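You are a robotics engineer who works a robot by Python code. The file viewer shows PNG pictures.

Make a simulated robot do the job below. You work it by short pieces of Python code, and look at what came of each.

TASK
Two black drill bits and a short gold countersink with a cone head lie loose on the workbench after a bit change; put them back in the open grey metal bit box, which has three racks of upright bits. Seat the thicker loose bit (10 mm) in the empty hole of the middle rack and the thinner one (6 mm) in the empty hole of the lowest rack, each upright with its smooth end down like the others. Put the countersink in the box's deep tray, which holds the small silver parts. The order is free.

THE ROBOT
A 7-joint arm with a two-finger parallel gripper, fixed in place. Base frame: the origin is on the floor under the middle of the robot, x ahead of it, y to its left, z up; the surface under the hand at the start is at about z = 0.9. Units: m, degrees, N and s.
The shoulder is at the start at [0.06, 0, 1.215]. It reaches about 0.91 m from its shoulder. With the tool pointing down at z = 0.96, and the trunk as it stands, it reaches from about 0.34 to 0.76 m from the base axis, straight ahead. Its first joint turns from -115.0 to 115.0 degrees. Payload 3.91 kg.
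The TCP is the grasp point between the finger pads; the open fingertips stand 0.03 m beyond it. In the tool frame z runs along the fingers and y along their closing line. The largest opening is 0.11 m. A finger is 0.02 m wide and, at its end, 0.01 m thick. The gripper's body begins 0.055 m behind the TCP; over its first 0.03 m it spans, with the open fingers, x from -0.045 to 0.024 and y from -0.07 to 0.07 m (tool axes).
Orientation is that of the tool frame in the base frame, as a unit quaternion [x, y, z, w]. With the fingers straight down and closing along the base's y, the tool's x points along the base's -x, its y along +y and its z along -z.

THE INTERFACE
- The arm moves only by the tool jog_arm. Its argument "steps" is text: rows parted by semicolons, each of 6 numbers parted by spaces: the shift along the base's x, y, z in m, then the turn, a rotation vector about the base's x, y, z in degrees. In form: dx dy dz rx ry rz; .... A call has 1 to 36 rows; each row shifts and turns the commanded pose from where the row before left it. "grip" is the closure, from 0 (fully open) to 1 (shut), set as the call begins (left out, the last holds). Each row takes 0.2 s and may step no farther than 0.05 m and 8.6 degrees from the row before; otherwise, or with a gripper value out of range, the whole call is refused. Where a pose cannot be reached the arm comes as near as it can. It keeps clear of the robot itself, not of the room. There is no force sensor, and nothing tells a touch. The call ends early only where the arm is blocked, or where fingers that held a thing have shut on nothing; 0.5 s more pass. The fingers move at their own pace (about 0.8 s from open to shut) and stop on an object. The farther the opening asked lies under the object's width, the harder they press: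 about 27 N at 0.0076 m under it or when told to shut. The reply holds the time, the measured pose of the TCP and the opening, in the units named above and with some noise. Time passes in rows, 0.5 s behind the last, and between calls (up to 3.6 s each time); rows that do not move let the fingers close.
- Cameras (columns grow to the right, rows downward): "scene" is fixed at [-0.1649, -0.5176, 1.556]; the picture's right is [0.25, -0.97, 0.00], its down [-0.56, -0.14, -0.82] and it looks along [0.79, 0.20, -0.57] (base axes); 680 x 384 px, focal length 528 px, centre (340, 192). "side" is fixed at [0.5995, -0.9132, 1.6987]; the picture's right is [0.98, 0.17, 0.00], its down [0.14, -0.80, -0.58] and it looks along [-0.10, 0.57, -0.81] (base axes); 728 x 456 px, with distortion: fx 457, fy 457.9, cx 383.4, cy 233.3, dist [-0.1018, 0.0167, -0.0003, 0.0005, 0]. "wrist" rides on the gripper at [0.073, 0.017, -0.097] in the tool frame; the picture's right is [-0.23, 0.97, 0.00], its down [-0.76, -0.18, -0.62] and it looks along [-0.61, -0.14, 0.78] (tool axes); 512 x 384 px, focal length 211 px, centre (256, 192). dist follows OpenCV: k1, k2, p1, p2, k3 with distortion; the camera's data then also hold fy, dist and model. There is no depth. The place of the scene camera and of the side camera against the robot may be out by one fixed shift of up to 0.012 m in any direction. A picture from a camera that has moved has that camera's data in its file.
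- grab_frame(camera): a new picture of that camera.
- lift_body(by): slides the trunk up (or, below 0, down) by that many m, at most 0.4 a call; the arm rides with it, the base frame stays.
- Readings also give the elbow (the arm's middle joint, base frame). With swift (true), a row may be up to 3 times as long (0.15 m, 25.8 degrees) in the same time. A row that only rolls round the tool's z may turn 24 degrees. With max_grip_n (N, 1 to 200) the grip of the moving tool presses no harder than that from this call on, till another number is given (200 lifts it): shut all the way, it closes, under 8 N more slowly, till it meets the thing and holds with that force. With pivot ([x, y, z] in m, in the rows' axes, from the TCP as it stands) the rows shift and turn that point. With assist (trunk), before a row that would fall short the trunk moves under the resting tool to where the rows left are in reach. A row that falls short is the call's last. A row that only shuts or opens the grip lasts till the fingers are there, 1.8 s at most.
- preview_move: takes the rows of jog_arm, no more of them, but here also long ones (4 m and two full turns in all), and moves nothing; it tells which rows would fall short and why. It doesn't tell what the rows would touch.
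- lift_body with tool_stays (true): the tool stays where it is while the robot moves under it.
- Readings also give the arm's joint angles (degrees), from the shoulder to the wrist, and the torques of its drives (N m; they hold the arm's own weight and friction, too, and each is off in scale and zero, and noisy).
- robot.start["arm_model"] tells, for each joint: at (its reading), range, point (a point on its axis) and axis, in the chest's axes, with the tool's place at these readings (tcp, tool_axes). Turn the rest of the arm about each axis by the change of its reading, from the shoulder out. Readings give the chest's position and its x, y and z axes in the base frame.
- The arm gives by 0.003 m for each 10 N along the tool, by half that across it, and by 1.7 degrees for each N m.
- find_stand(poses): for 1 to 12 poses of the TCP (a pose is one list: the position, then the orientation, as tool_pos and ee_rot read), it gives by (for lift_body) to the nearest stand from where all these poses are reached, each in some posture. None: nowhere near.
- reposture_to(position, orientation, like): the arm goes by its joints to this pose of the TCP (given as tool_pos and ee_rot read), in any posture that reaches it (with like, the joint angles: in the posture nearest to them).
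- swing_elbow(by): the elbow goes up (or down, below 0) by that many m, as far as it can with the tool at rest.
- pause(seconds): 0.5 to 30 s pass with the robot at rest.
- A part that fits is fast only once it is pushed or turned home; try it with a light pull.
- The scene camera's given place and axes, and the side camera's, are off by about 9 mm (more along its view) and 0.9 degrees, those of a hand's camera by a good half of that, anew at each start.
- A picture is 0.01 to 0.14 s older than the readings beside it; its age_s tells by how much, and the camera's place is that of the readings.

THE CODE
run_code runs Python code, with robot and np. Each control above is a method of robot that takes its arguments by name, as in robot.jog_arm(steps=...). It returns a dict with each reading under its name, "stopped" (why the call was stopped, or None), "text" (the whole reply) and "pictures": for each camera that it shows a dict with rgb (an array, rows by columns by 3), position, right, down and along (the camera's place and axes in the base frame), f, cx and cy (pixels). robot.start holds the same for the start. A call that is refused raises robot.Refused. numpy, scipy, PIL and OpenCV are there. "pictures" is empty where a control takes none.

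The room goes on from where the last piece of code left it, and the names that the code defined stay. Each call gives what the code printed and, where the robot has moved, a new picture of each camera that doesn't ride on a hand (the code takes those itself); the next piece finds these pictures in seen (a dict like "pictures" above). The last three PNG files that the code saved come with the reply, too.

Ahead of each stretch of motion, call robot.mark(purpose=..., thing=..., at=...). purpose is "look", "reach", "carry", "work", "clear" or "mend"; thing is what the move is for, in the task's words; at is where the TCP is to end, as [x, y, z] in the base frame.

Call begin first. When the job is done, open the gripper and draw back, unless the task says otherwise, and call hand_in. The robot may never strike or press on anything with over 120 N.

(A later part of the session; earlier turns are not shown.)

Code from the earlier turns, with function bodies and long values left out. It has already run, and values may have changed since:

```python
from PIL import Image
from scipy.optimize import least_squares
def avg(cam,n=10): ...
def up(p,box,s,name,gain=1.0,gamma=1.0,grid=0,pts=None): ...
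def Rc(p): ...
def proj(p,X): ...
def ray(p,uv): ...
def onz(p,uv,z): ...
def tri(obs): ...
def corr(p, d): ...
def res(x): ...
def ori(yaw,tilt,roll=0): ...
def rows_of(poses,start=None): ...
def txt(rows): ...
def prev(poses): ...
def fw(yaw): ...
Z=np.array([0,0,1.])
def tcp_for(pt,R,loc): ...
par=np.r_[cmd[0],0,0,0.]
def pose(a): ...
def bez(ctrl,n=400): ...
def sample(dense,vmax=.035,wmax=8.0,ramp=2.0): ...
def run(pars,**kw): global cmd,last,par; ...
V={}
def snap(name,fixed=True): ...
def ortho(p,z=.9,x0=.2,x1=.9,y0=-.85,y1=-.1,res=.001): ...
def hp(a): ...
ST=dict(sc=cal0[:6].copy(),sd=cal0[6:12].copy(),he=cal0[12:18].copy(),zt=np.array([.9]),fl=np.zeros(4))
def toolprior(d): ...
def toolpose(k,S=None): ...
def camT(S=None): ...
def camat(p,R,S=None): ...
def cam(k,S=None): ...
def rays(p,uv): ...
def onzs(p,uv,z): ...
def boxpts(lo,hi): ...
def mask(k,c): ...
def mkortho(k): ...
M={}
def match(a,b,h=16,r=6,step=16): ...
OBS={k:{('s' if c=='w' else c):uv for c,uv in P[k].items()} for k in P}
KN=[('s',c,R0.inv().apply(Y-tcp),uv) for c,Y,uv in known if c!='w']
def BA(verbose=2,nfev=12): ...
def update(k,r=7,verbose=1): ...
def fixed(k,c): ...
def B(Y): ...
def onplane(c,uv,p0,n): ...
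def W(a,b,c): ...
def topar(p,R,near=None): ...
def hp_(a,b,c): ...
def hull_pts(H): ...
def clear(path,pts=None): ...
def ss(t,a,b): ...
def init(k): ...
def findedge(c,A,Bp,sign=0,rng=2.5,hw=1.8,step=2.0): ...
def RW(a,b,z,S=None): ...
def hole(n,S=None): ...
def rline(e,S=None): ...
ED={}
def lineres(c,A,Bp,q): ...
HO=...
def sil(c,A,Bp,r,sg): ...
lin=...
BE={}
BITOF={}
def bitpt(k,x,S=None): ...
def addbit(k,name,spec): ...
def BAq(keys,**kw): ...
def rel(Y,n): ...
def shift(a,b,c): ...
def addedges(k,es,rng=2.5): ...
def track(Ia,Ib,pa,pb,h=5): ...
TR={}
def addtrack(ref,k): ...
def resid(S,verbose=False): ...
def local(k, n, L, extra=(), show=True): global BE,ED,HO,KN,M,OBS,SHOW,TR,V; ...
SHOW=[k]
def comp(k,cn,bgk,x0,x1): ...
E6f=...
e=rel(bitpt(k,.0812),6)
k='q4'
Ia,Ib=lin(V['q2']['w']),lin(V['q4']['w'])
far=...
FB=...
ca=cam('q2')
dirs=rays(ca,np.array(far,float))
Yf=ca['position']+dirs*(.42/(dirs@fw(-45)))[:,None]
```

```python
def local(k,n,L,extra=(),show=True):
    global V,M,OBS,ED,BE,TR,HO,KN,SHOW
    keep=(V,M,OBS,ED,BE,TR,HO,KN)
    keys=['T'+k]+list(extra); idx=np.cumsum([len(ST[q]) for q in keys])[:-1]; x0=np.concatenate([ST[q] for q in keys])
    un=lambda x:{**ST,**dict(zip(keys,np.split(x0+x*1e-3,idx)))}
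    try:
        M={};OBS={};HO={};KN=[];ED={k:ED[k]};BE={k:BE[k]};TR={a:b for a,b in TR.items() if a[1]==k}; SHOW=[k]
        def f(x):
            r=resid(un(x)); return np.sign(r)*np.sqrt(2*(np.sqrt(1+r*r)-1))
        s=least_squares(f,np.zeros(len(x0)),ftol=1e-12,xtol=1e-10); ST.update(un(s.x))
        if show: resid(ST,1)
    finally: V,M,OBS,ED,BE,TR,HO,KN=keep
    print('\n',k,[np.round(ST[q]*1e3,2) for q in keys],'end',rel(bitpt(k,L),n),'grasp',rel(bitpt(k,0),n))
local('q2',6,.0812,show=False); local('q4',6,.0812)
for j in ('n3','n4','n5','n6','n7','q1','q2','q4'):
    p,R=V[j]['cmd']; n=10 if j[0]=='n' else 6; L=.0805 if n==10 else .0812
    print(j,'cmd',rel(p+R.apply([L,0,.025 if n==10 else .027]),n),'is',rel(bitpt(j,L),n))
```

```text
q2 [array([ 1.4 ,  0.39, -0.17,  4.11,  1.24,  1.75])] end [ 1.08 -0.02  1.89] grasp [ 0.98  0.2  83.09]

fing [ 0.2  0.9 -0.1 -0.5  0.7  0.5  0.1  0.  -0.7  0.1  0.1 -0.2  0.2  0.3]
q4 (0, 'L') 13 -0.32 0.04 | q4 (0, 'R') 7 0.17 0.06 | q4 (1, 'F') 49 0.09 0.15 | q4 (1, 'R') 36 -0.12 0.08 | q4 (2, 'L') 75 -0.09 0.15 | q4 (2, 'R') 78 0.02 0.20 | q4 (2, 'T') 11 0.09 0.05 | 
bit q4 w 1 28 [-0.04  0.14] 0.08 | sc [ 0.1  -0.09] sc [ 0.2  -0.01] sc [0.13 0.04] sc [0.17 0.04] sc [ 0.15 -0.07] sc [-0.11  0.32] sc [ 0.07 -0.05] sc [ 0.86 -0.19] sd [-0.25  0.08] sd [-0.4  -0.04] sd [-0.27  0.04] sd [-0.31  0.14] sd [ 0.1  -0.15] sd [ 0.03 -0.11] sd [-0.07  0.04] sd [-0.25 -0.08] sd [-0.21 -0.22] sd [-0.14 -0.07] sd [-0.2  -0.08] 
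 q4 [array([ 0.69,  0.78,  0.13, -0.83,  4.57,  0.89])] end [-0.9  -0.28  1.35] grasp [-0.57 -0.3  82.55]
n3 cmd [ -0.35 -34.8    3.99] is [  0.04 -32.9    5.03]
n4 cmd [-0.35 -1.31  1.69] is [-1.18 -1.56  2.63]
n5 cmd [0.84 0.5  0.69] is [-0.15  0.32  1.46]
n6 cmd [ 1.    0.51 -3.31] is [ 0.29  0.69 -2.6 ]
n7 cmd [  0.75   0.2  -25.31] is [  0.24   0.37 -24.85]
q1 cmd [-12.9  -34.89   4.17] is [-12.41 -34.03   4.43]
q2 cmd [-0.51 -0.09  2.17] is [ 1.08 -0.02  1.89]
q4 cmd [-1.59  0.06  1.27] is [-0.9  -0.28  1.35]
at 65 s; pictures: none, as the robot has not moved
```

```python
last=robot.pause(seconds=.6); print(last['time_s'],last['tool_pos'],last['joint angles'])
k='q5'; d=snap(k); ST['T'+k]=ST['Tq4'].copy(); addedges(k,E6f,3.5); BITOF[k]='B6'; BE[k]=[]; print(addtrack('q2',k),addtrack('q1',k)); local(k,6,.0812)
for e_,q in ED[k]:
    x=lineres(cam(k),*rline(e_),q); print(e_[:2],np.round(np.polyval(np.polyfit(np.linspace(0,1,len(x)),x,1),[0,1]),2))
up(cam(k),(170,0,290,70),9,'c.png',1.2,.8,10,pts=np.vstack([q for e,q in ED[k]])[::2])
```

```text
65.4 [0.6629, -0.5388, 1.042] [32.3, 77.8, -10.4, 64.0, 26.3, -50.7, -6.3]
  cam in tool cmd [ 72.78  16.58 -98.05] [-0.6009 -0.1428  0.7864] [-0.2287  0.9735  0.0022]
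  cam in tool read [ 72.39  16.56 -97.07] [-0.6056 -0.144   0.7825] [-0.227   0.9739  0.0037]
17 12

fing [ 0.2  0.9 -0.1 -0.5  0.7  0.5  0.1  0.  -0.7  0.1  0.1 -0.2  0.2  0.3]
q5 (0, 'L') 13 -0.16 0.03 | q5 (0, 'R') 7 0.28 0.05 | q5 (1, 'F') 49 0.13 0.10 | q5 (1, 'R') 36 -0.14 0.06 | q5 (2, 'L') 75 -0.09 0.11 | q5 (2, 'R') 78 -0.05 0.12 | q5 (2, 'T') 11 0.02 0.04 | sc [0.05 0.01] sc [ 0.11 -0.09] sc [0.01 0.02] sc [ 0.04 -0.02] sc [-0.09 -0.02] sc [-0.01  0.34] sc [ 0.02 -0.04] sc [ 0.66 -0.19] sd [-0.1   0.02] sd [-0.15 -0.2 ] sd [-0.06 -0.  ] sd [0.05 0.03] sd [-0.38  0.13] sd [-0.03 -0.02] sd [-0.08  0.02] sd [-0.02 -0.05] sd [0.08 0.09] sc [0.11 0.11] sc [ 0.06 -0.02] sc [ 0.16 -0.12] sc [-0.68  0.23] sd [-0.03 -0.06] sd [-0.35 -0.18] sd [-0.04 -0.03] sd [-0.01 -0.03] sd [ 0.12 -0.  ] sd [-0.11  0.19] sd [0.53 0.8 ] sd [ 0.11 -0.06] 
 q5 [array([0.45, 0.67, 0.25, 3.05, 2.46, 1.25])] end [-0.87 -0.51  1.42] grasp [-0.83 -0.33 82.62]
(0, 'L') [-0.18 -0.14]
(0, 'R') [0.29 0.27]
(1, 'F') [0.02 0.24]
(1, 'R') [-0.16 -0.12]
(2, 'L') [-0.09 -0.1 ]
(2, 'R') [-0.24  0.14]
(2, 'T') [-0.    0.03]
at 65 s; pictures: scene, side, c.png
```

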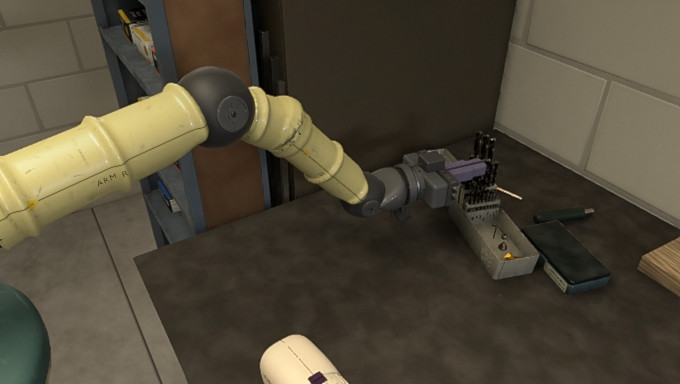

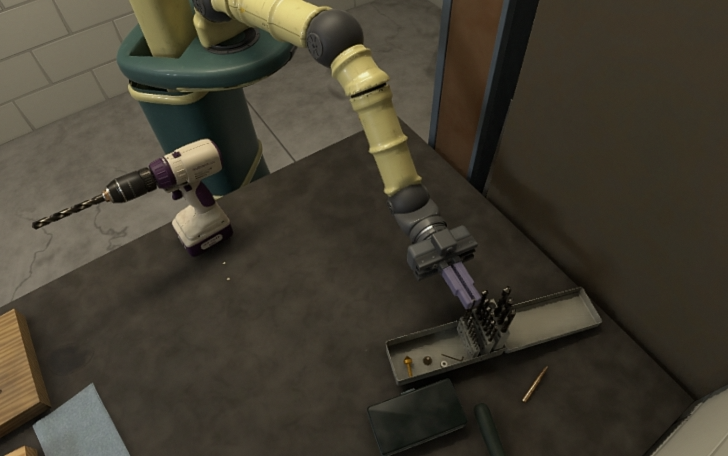

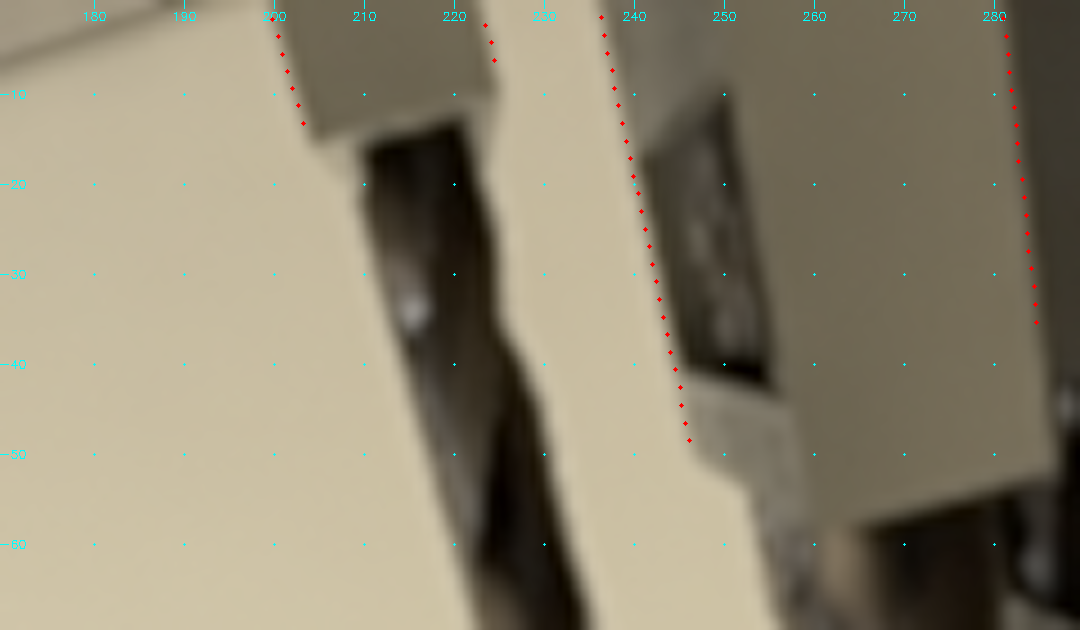

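```python
a=par+shift(.7,.5,-.6); run([(par+a)/2,a,a])
k='q6'; d=snap(k); ST['T'+k]=ST['Tq5'].copy(); addedges(k,E6f,3.5); BITOF[k]='B6'; BE[k]=[]; print(addtrack('q5',k),addtrack('q1',k)); local(k,6,.0812)
up(cam(k),(170,0,290,70),9,'c.png',1.2,.8,10,pts=np.vstack([q for e,q in ED[k]])[::2])
```

```text
3 rows; stopped: None t 66.2 pos [0.6649, -0.5383, 1.043] err mm [1.  1.2 0.6] deg [0.33 0.1  0.17] open 0.0047
  q [32.2, 78.0, -10.4, 63.6, 26.4, -50.5, -6.5] tau [0.62, -23.04, -1.43, -9.01, -0.14, -1.02, 0.03] elbow [0.3869, -0.2123, 1.2627] chest [-0.0, 0.0001, 1.2147] []
  cam in tool cmd [ 71.98  17.82 -97.47] [-0.6031 -0.1408  0.7851] [-0.2282  0.9736 -0.0007]
  cam in tool read [ 73.18  16.49 -96.62] [-0.6078 -0.142   0.7813] [-0.2264  0.974   0.0008]
18 14

fing [ 0.2  0.9 -0.1 -0.5  0.7  0.5  0.1  0.  -0.7  0.1  0.1 -0.2  0.2  0.3]
q6 (0, 'L') 15 -0.22 0.03 | q6 (0, 'R') 9 0.26 0.03 | q6 (1, 'F') 50 0.14 0.11 | q6 (1, 'R') 37 -0.06 0.07 | q6 (2, 'L') 76 -0.02 0.15 | q6 (2, 'R') 79 -0.07 0.12 | q6 (2, 'T') 11 -0.04 0.04 | sc [-0.11  0.02] sc [0.01 0.09] sc [-0.05 -0.01] sc [-0.24  0.02] sc [0.16 0.12] sc [-0.06 -0.01] sc [-0.07  0.1 ] sc [ 0.07 -0.13] sc [ 1.13 -0.21] sd [ 0.03 -0.05] sd [0.04 0.09] sd [ 0.02 -0.02] sd [-0.09 -0.  ] sd [ 0.3  -0.07] sd [-0.04  0.1 ] sd [ 0.05 -0.03] sd [ 0.01 -0.02] sd [0.11 0.26] sc [-0.06  0.13] sc [ 0.01 -0.03] sc [ 0.09 -0.02] sc [0.47 0.01] sd [ 0.   -0.11] sd [-0.33 -0.1 ] sd [-0.01 -0.05] sd [-0.1  -0.03] sd [ 0.07 -0.14] sd [-0.48  0.11] sd [0.07 0.1 ] sd [-0.07  0.16] sd [0.54 0.76] sd [-0.36 -0.73] 
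 q6 [array([1.01, 0.95, 0.53, 1.46, 1.45, 1.59])] end [0.48 0.15 1.15] grasp [ 0.51  0.18 82.35]
at 66 s; pictures: scene, side, c.png
```

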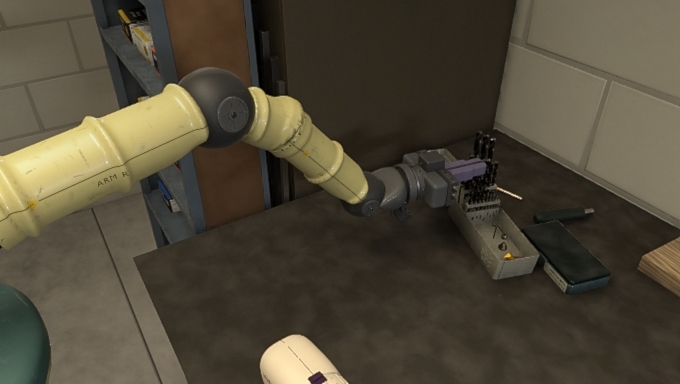

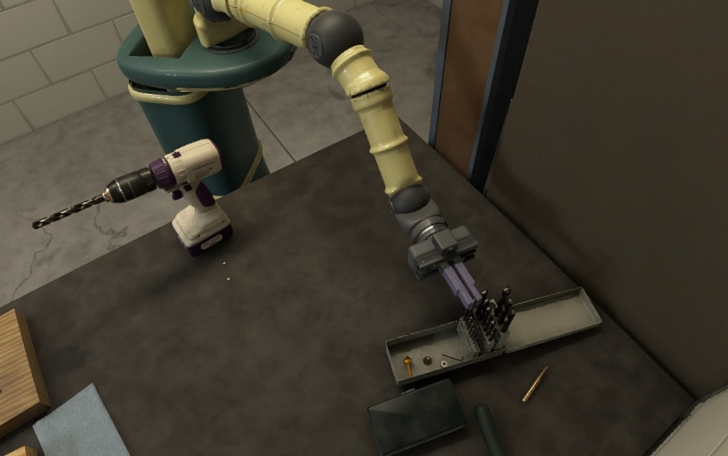

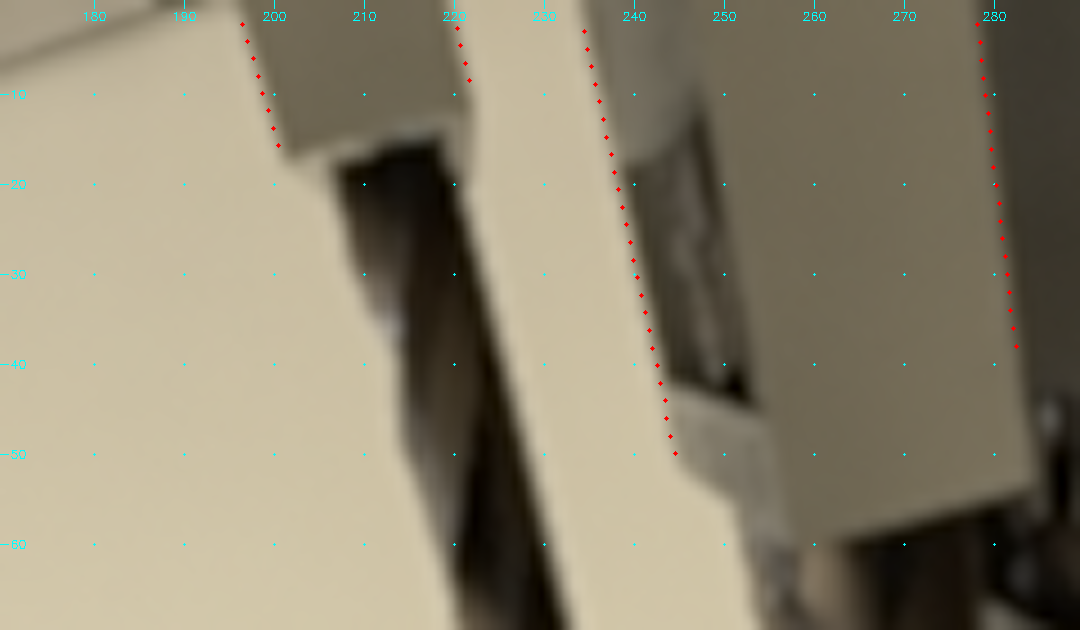

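```python
a=par.copy(); run([a+shift(-.18,0,-.7),a+shift(-.2,0,-1.6),a+shift(-.2,0,-2.6),a+shift(-.2,0,-3.6)])
k='q7'; d=snap(k); ST['T'+k]=ST['Tq6'].copy(); addedges(k,E6f,4.5); BITOF[k]='B6'; BE[k]=[]; print(addtrack('q6',k),addtrack('q1',k)); local(k,6,.0812)
up(cam(k),(170,0,340,170),6,'c.png',1.2,.8,10,pts=np.vstack([q for e,q in ED[k]])[::2])
```

```text
4 rows; stopped: None t 68.1 pos [0.6642, -0.5394, 1.0389] err mm [0.5 0.1 0.1] deg [-0.18  0.    0.09] open 0.0047
  q [32.2, 78.7, -10.5, 63.1, 26.5, -51.0, -6.6] tau [-0.96, -24.41, -1.66, -9.25, 0.02, -1.12, -0.08] elbow [0.3871, -0.2145, 1.2567] chest [-0.0001, 0.0, 1.2147] []
  cam in tool cmd [ 72.98  17.66 -97.45] [-0.6077 -0.1392  0.7818] [-0.2259  0.9742 -0.0021]
  cam in tool read [ 72.82  17.48 -97.75] [-0.6054 -0.1416  0.7831] [-0.2277  0.9738  0.0001]
16 12

fing [ 0.2  0.9 -0.1 -0.5  0.7  0.5  0.1  0.  -0.7  0.1  0.1 -0.2  0.2  0.3]
q7 (0, 'L') 26 -0.15 0.05 | q7 (0, 'R') 19 0.27 0.05 | q7 (1, 'F') 54 0.11 0.17 | q7 (1, 'R') 46 -0.15 0.07 | q7 (2, 'L') 83 -0.10 0.11 | q7 (2, 'R') 87 -0.07 0.09 | q7 (2, 'T') 10 -0.08 0.04 | sc [ 0.06 -0.15] sc [0.   0.08] sc [0.04 0.06] sc [ 0.38 -0.07] sc [ 0.04 -0.02] sc [ 0.09 -0.13] sc [-2.04  0.43] sd [-0.01  0.1 ] sd [0.08 0.1 ] sd [-0.08  0.04] sd [-0.02  0.07] sd [ 0.03 -0.05] sd [-0.   -0.16] sd [-0.19 -0.  ] sd [-0.02  0.07] sd [0.07 0.11] sc [0.06 0.09] sc [0.05 0.03] sc [ 0.18 -0.16] sc [-1.46  0.4 ] sd [-0.01 -0.  ] sd [-0.25 -0.04] sd [-0.1  -0.02] sd [-0.13  0.04] sd [ 0.08 -0.07] sd [-0.23  0.15] sd [0.52 0.83] sd [-0.01 -0.17] 
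 q7 [array([ 0.52,  0.8 ,  0.23, -3.1 ,  1.26,  1.44])] end [-0.38  0.4  -2.64] grasp [-0.2   0.1  78.56]
at 68 s; pictures: scene, side, c.png
```

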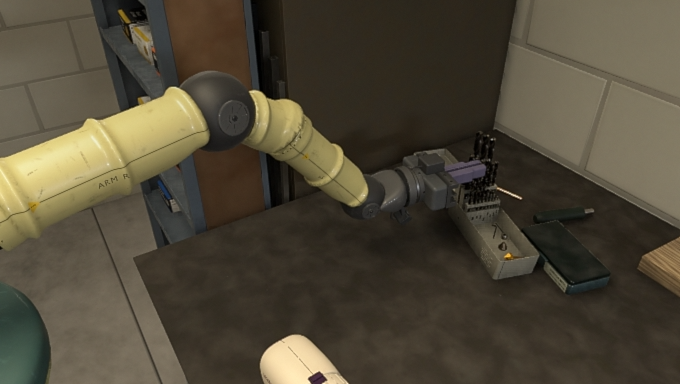

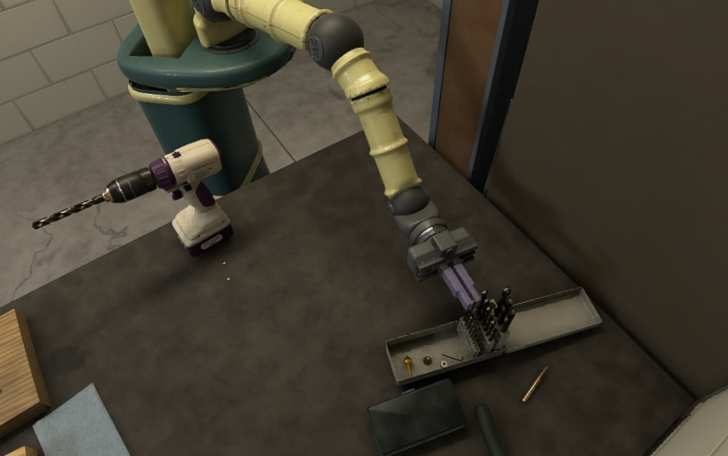

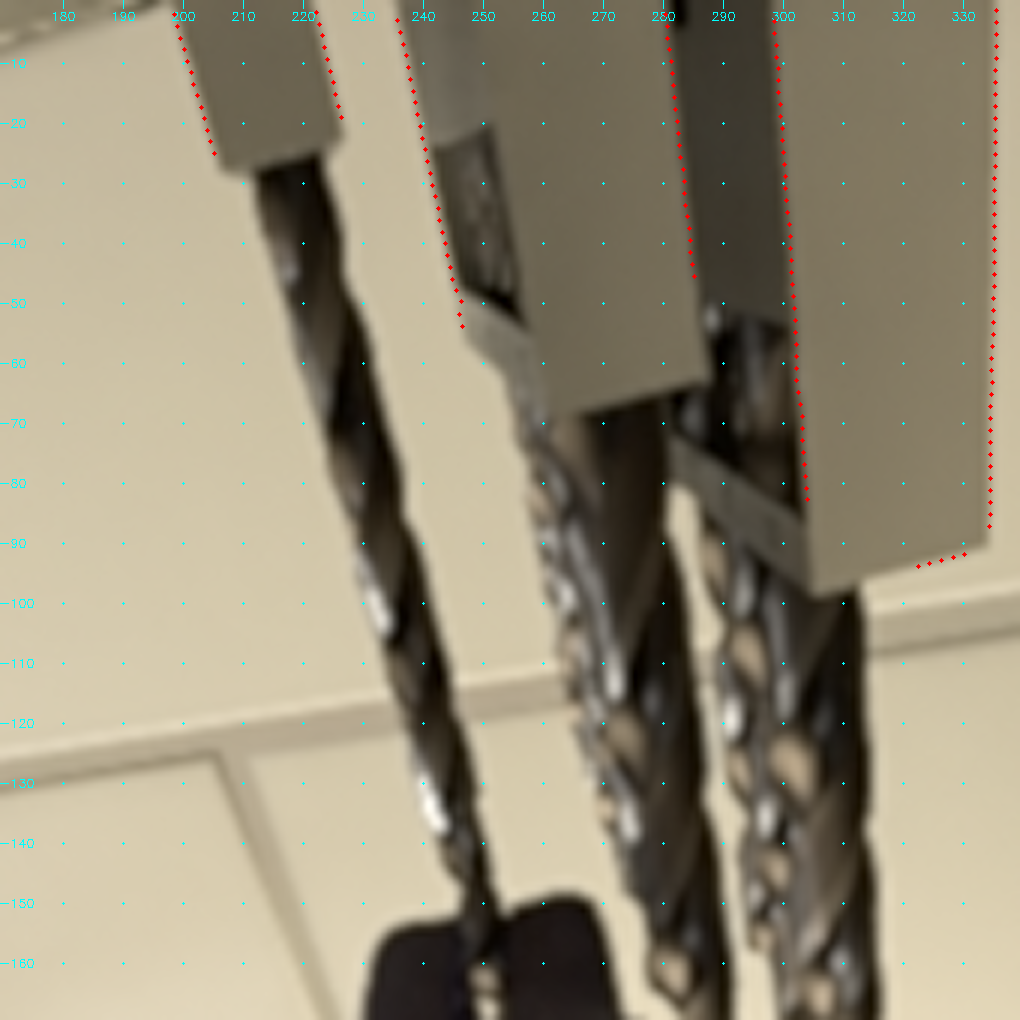

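```python
def tipslip(k):
    a=proj(cam('sd'),bitpt('q6',-.0105)); b0=proj(cam('sd'),bitpt(k,-.0105)); b,n=track(lin(V['q6']['sd']),lin(V[k]['sd']),a,b0,2); return np.round(b-b0,2),round(float(n),3)
print('tip slip px',tipslip('q7')); assert abs(tipslip('q7')[0]).max()<.5
run(sample(bez([par,par+shift(.1,-.1,-3),par+shift(.1,-.1,-15.3)]),vmax=.0035,ramp=1.5))
k='q8'; d=snap(k); ST['T'+k]=ST['Tq7'].copy(); addedges(k,E6f,4); BITOF[k]='B6'; BE[k]=[]; print(addtrack('q7',k)); local(k,6,.0812); print('tip slip px',tipslip(k))
up(cam(k),(170,0,340,190),5,'c.png',1.2,.8,10,pts=np.vstack([q for e,q in ED[k]])[::3])
up(fixed(k,'sc'),(450,160,500,220),14,'a.png',1.8,.8,5)
```

```text
tip slip px (array([ 0.19, -0.13]), 0.949)
6 rows; stopped: None t 69.6 pos [0.6646, -0.5399, 1.0223] err mm [ 0.8 -0.5 -1.2] deg [-0.18  0.    0.09] open 0.0047
  q [32.4, 80.9, -10.5, 61.1, 26.7, -51.2, -6.6] tau [0.06, -23.35, -1.61, -8.74, -0.03, -1.19, 0.01] elbow [0.3867, -0.216, 1.2431] chest [-0.0001, 0.0001, 1.2147] []
  cam in tool cmd [ 73.48  17.35 -97.62] [-0.6086 -0.1387  0.7812] [-0.225   0.9744 -0.0024]
  cam in tool read [ 72.02  17.25 -98.64] [-0.6063 -0.1411  0.7826] [-0.2268  0.9739 -0.0002]
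11

fing [ 0.2  0.9 -0.1 -0.5  0.7  0.5  0.1  0.  -0.7  0.1  0.1 -0.2  0.2  0.3]
q8 (0, 'L') 31 -0.13 0.06 | q8 (0, 'R') 31 0.30 0.06 | q8 (1, 'F') 47 0.06 0.25 | q8 (1, 'R') 60 -0.13 0.22 | q8 (2, 'L') 85 -0.06 0.14 | q8 (2, 'R') 97 -0.05 0.14 | q8 (2, 'T') 10 -0.31 0.04 | sc [-0.07  0.29] sc [-0.03  0.14] sc [-0.07  0.15] sc [-1.25  0.5 ] sd [-0.07  0.13] sd [0.08 0.16] sd [0.02 0.25] sd [0.02 0.2 ] sd [0.13 0.11] sd [0.14 0.13] sd [0.08 0.25] 
 q8 [array([ 0.9 , -0.17,  0.39, -2.47,  3.61,  1.23])] end [ -0.53   1.21 -17.84] grasp [-0.21  1.04 63.36]
tip slip px (array([ 0.28, -0.32]), 0.913)
at 70 s; pictures: scene, side, c.png, a.png
```

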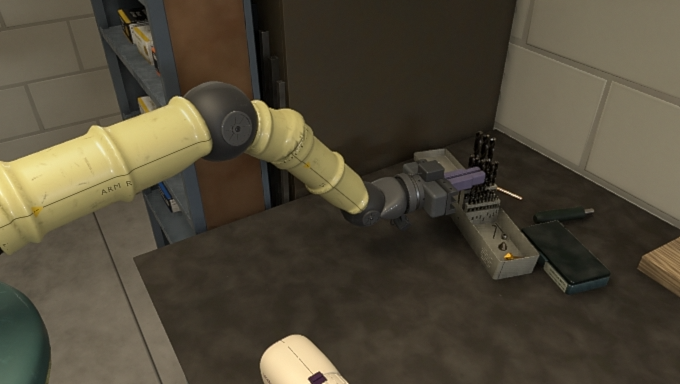

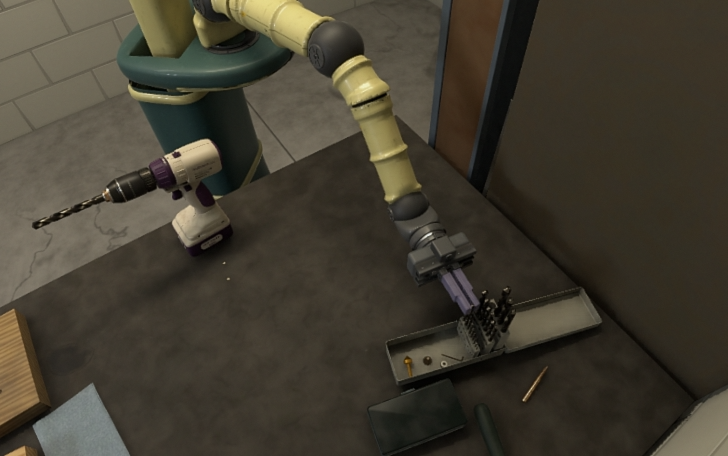

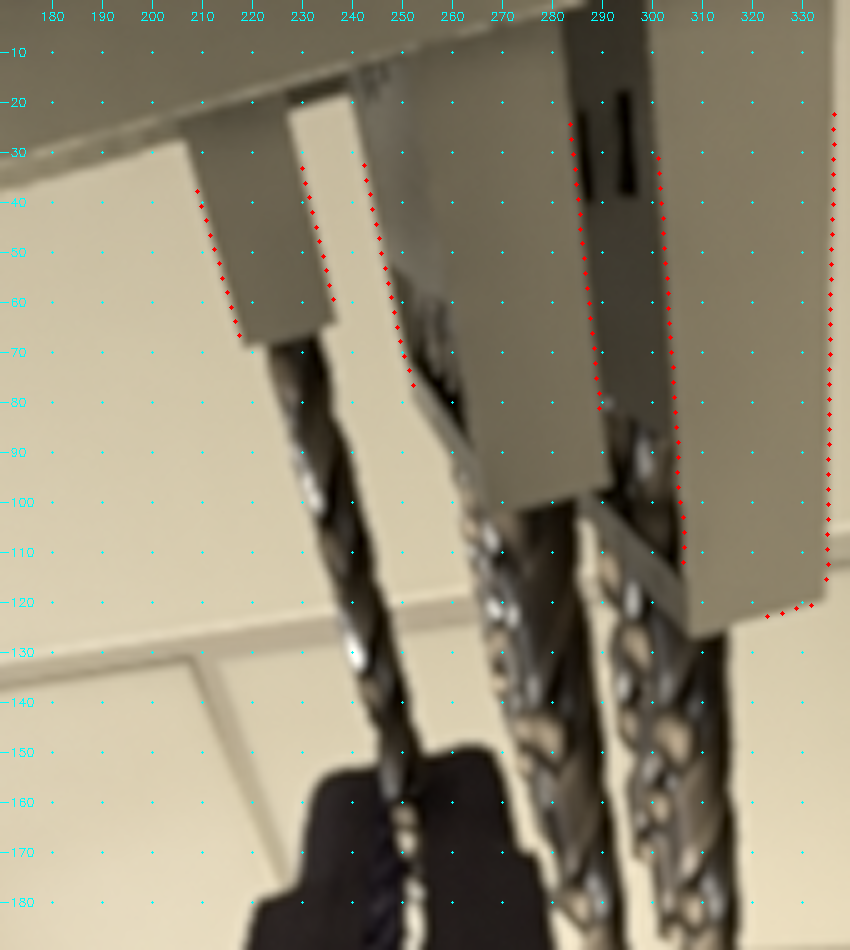

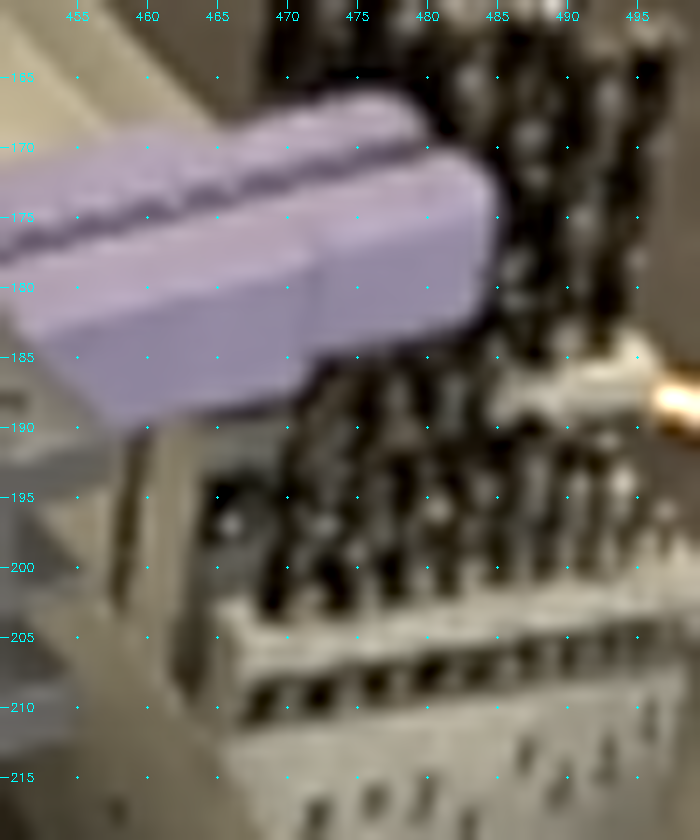

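```python
robot.mark(purpose='clear',thing='thinner loose bit (6 mm)',at=list(map(float,par[:3]-fw(-52)*.12+Z*.07)))
run([par],grip=.918)
k='q9'; d=snap(k); ST['T'+k]=ST['Tq8'].copy()
up(cam(k),(170,0,340,200),5,'c.png',1.2,.8,10)
up(fixed(k,'sc'),(450,160,500,220),14,'a.png',1.8,.8,5)
up(fixed(k,'sd'),(450,285,505,340),16,'b.png',1.8,.8,5)
```

```text
1 rows; stopped: None t 70.2 pos [0.6659, -0.5403, 1.0232] err mm [ 2.1 -0.9 -0.3] deg [-0.25  0.04  0.02] open 0.0094
  q [32.4, 80.8, -10.5, 61.1, 26.7, -51.1, -6.6] tau [-0.14, -23.11, -1.24, -8.66, 0.03, -1.09, -0.11] elbow [0.3843, -0.2133, 1.2421] chest [-0.0001, 0.0, 1.2147] []
  cam in tool cmd [ 71.68  16.9  -96.11] [-0.6084 -0.1384  0.7815] [-0.2247  0.9744 -0.0024]
  cam in tool read [ 71.04  15.93 -98.27] [-0.6055 -0.1405  0.7834] [-0.2277  0.9737 -0.0013]
at 71 s; pictures: scene, side, c.png, a.png, b.png
```

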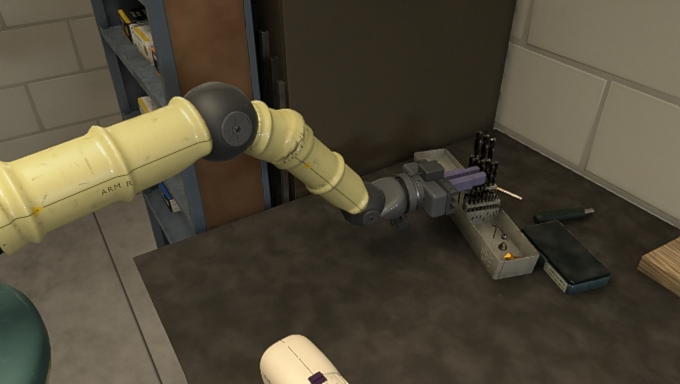

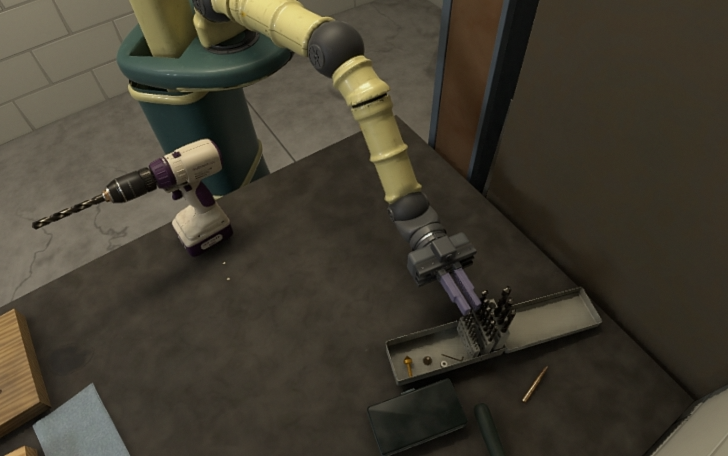

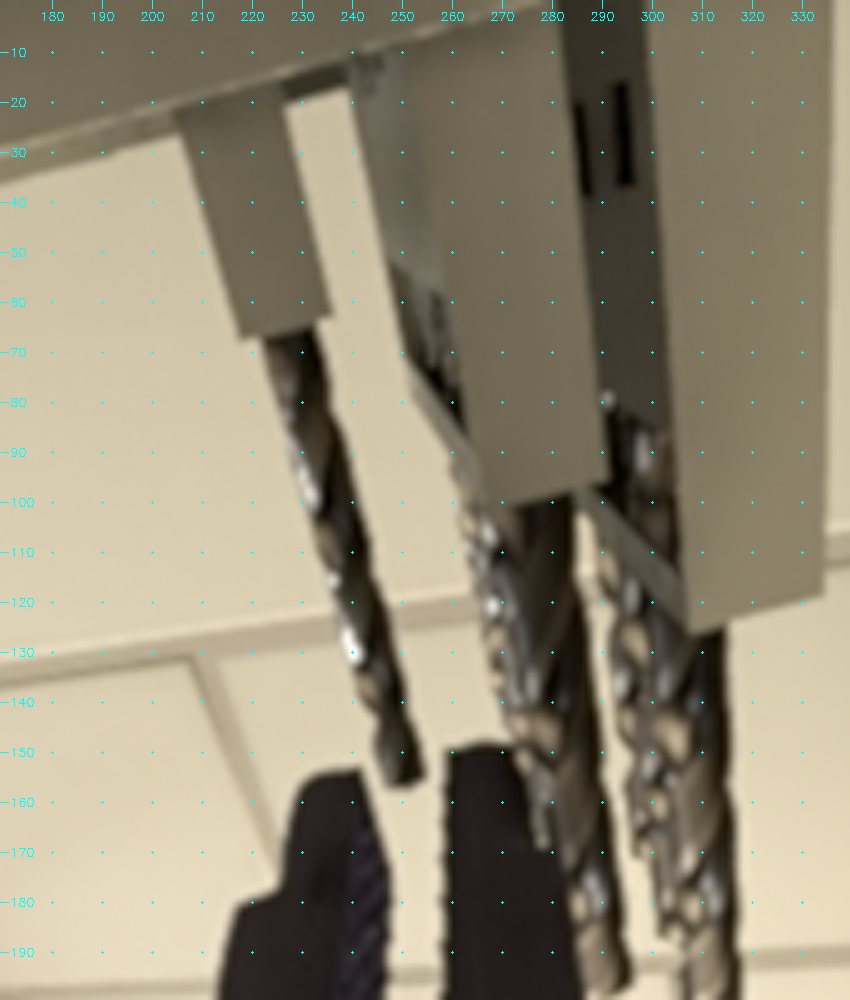

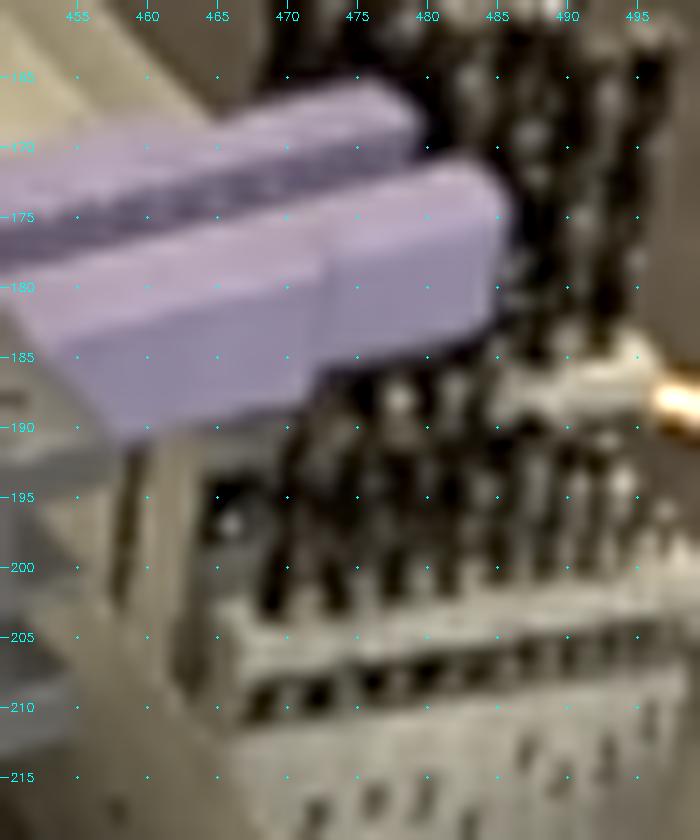

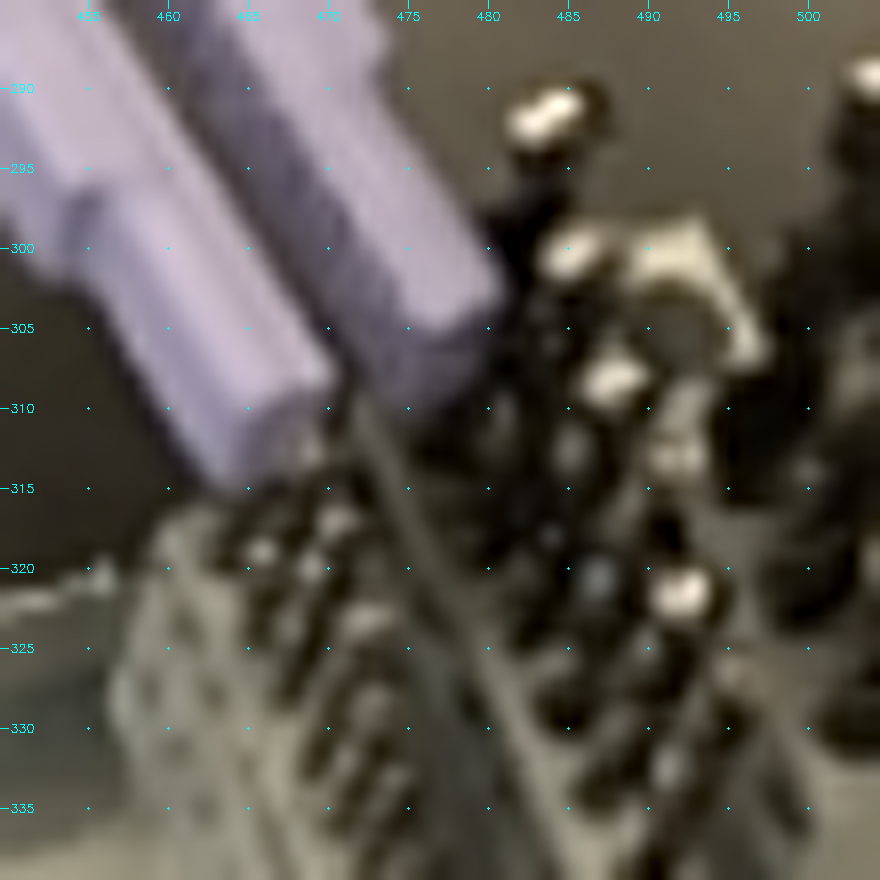

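```python
a=par.copy(); endp=a+shift(-25,-150,90)
robot.mark(purpose='clear',thing='thinner loose bit (6 mm)',at=list(map(float,endp[:3])))
run(sample(bez([a,a+shift(-3,-6,10),a+shift(-10,-50,30)]),vmax=.018,ramp=1.5))
run(sample(bez([par,endp]),vmax=.03,ramp=1),grip=0.0)
k='z'; d=snap(k); init(k)
up(fixed(k,'sc'),(440,120,550,290),6,'a.png',1.7,.8,10)
up(fixed(k,'sd'),(450,280,520,360),13,'b.png',1.7,.8,5,pts=[proj(cam('sd'),hole(6)+Z*.044),proj(cam('sd'),hole(10)+Z*.0746)])
up(fixed(k,'sd'),(375,275,615,395),5,'c.png',1.6,.8)
for cn,pts in (('sc',[(420,153),(536,257),(482,217),(505,236),(570,290),(590,211),(318,374)]),('sd',[(398,381),(580,290),(598,320),(427,360),(443,363),(203,240),(545,369)])):
    o=[]
    for q in pts:
        try: o.append(np.round(track(lin(V['s'][cn]),lin(V[k][cn]),np.array(q,float),np.array(q,float)+.01,3)[0]-q,2))
        except Exception as ex: o.append(None)
    print(cn,o)
```

```text
5 rows; stopped: None t 72.1 pos [0.6333, -0.4994, 1.0529] err mm [ 1.1 -0.  -0.6] deg [-0.25  0.04  0.17] open 0.0094
  q [29.8, 71.3, -10.5, 80.4, 24.9, -60.1, -2.6] tau [-0.15, -21.91, -1.6, -7.48, 0.18, -1.07, -0.06] elbow [0.3852, -0.193, 1.3043] chest [-0.0, 0.0, 1.2147] []
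5 rows; stopped: None t 73.6 pos [0.5752, -0.4169, 1.1137] err mm [1.8 0.2 0.2] deg [-0.03  0.11  0.17] open 0.1095
  q [24.6, 56.6, -10.3, 107.4, 25.7, -71.5, 0.6] tau [-0.56, -19.16, -1.66, -4.95, 0.24, -1.16, 0.0] elbow [0.3724, -0.1492, 1.3984] chest [-0.0, 0.0, 1.2147] []
  cam in tool cmd [ 72.18  16.32 -96.74] [-0.6058 -0.1376  0.7837] [-0.2242  0.9745 -0.0024]
  cam in tool read [ 72.43  15.16 -97.51] [-0.606  -0.141   0.7829] [-0.2261  0.9741  0.0003]
sc [array([-0.08,  0.04]), array([-0.  ,  0.03]), array([0.01, 0.01]), array([-0.01,  0.  ]), array([-0.  , -0.01]), array([0., 0.]), array([ 0., -0.])]
sd [array([-0.05,  0.04]), array([-0.03, -0.07]), array([0.01, 0.04]), array([0.01, 0.01]), array([ 0.  , -0.01]), array([ 0.05, -0.02]), array([ 0.  , -0.01])]
at 74 s; pictures: scene, side, a.png, b.png, c.png
```

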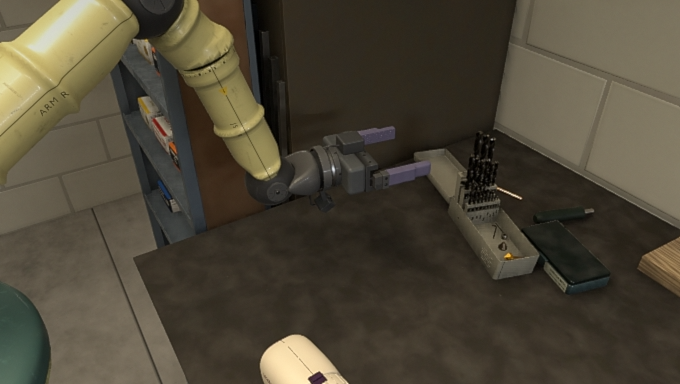

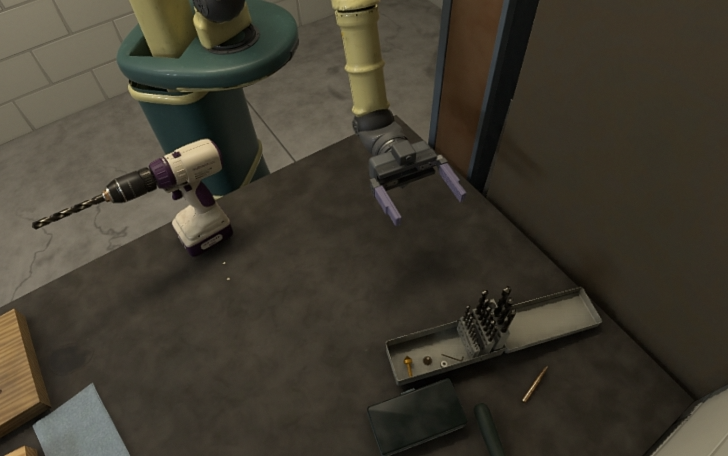

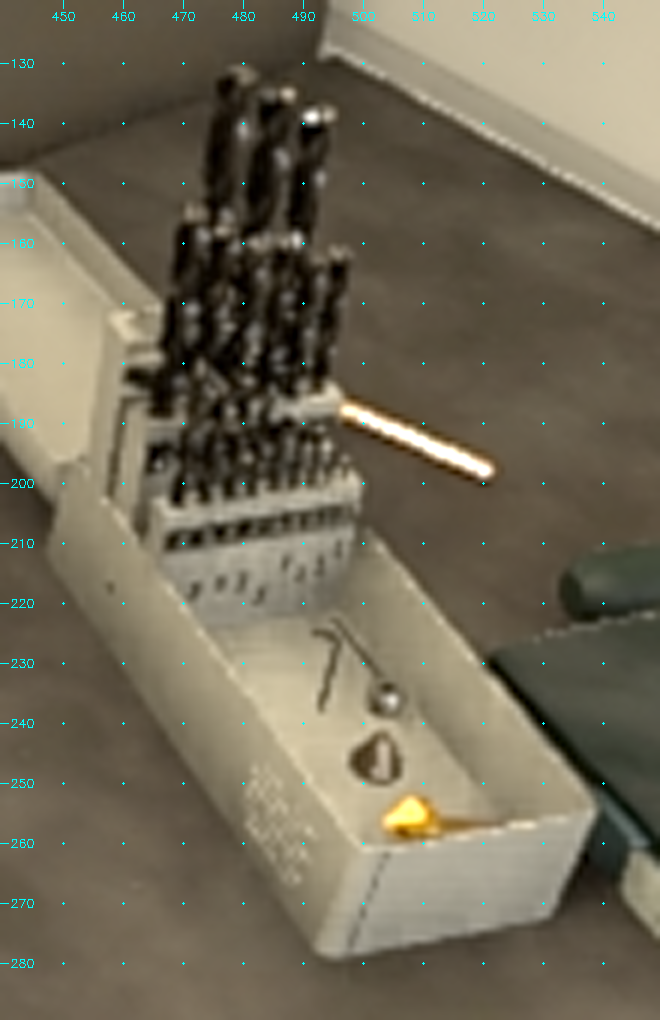

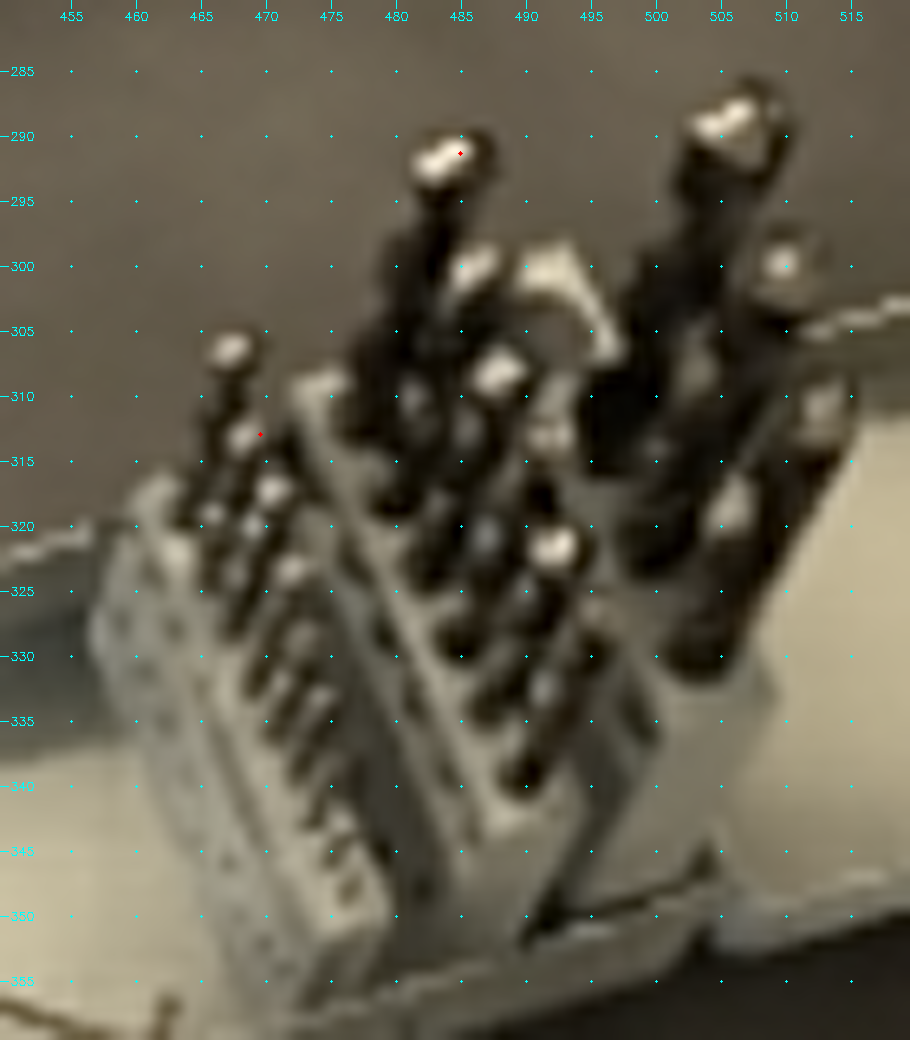

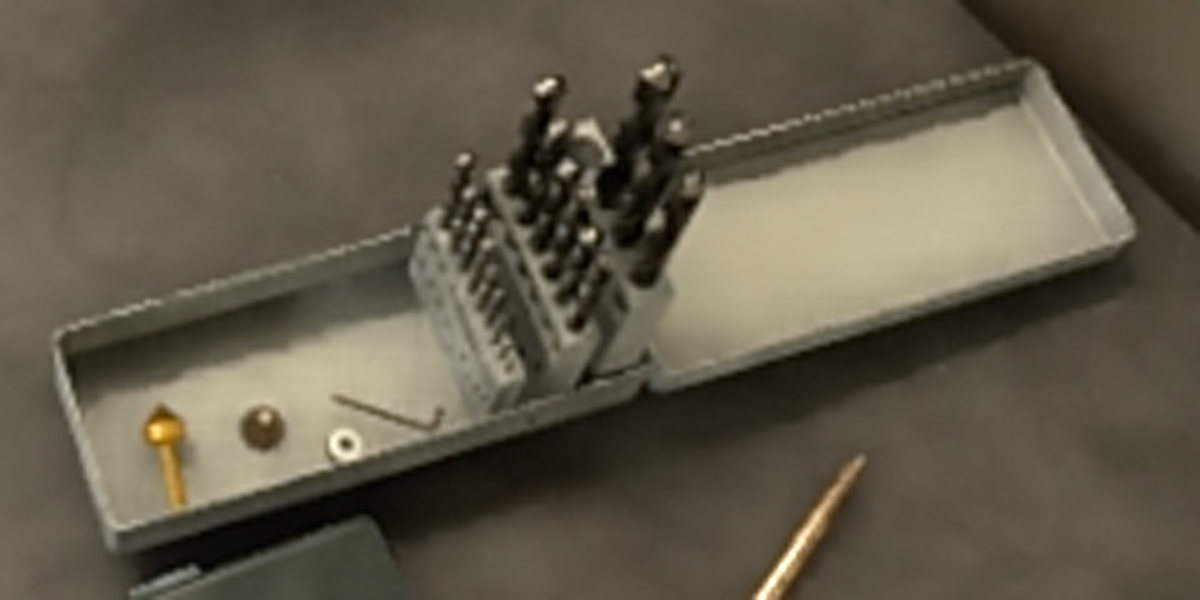

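Request:
hand_in()

```text
Handed in.
```

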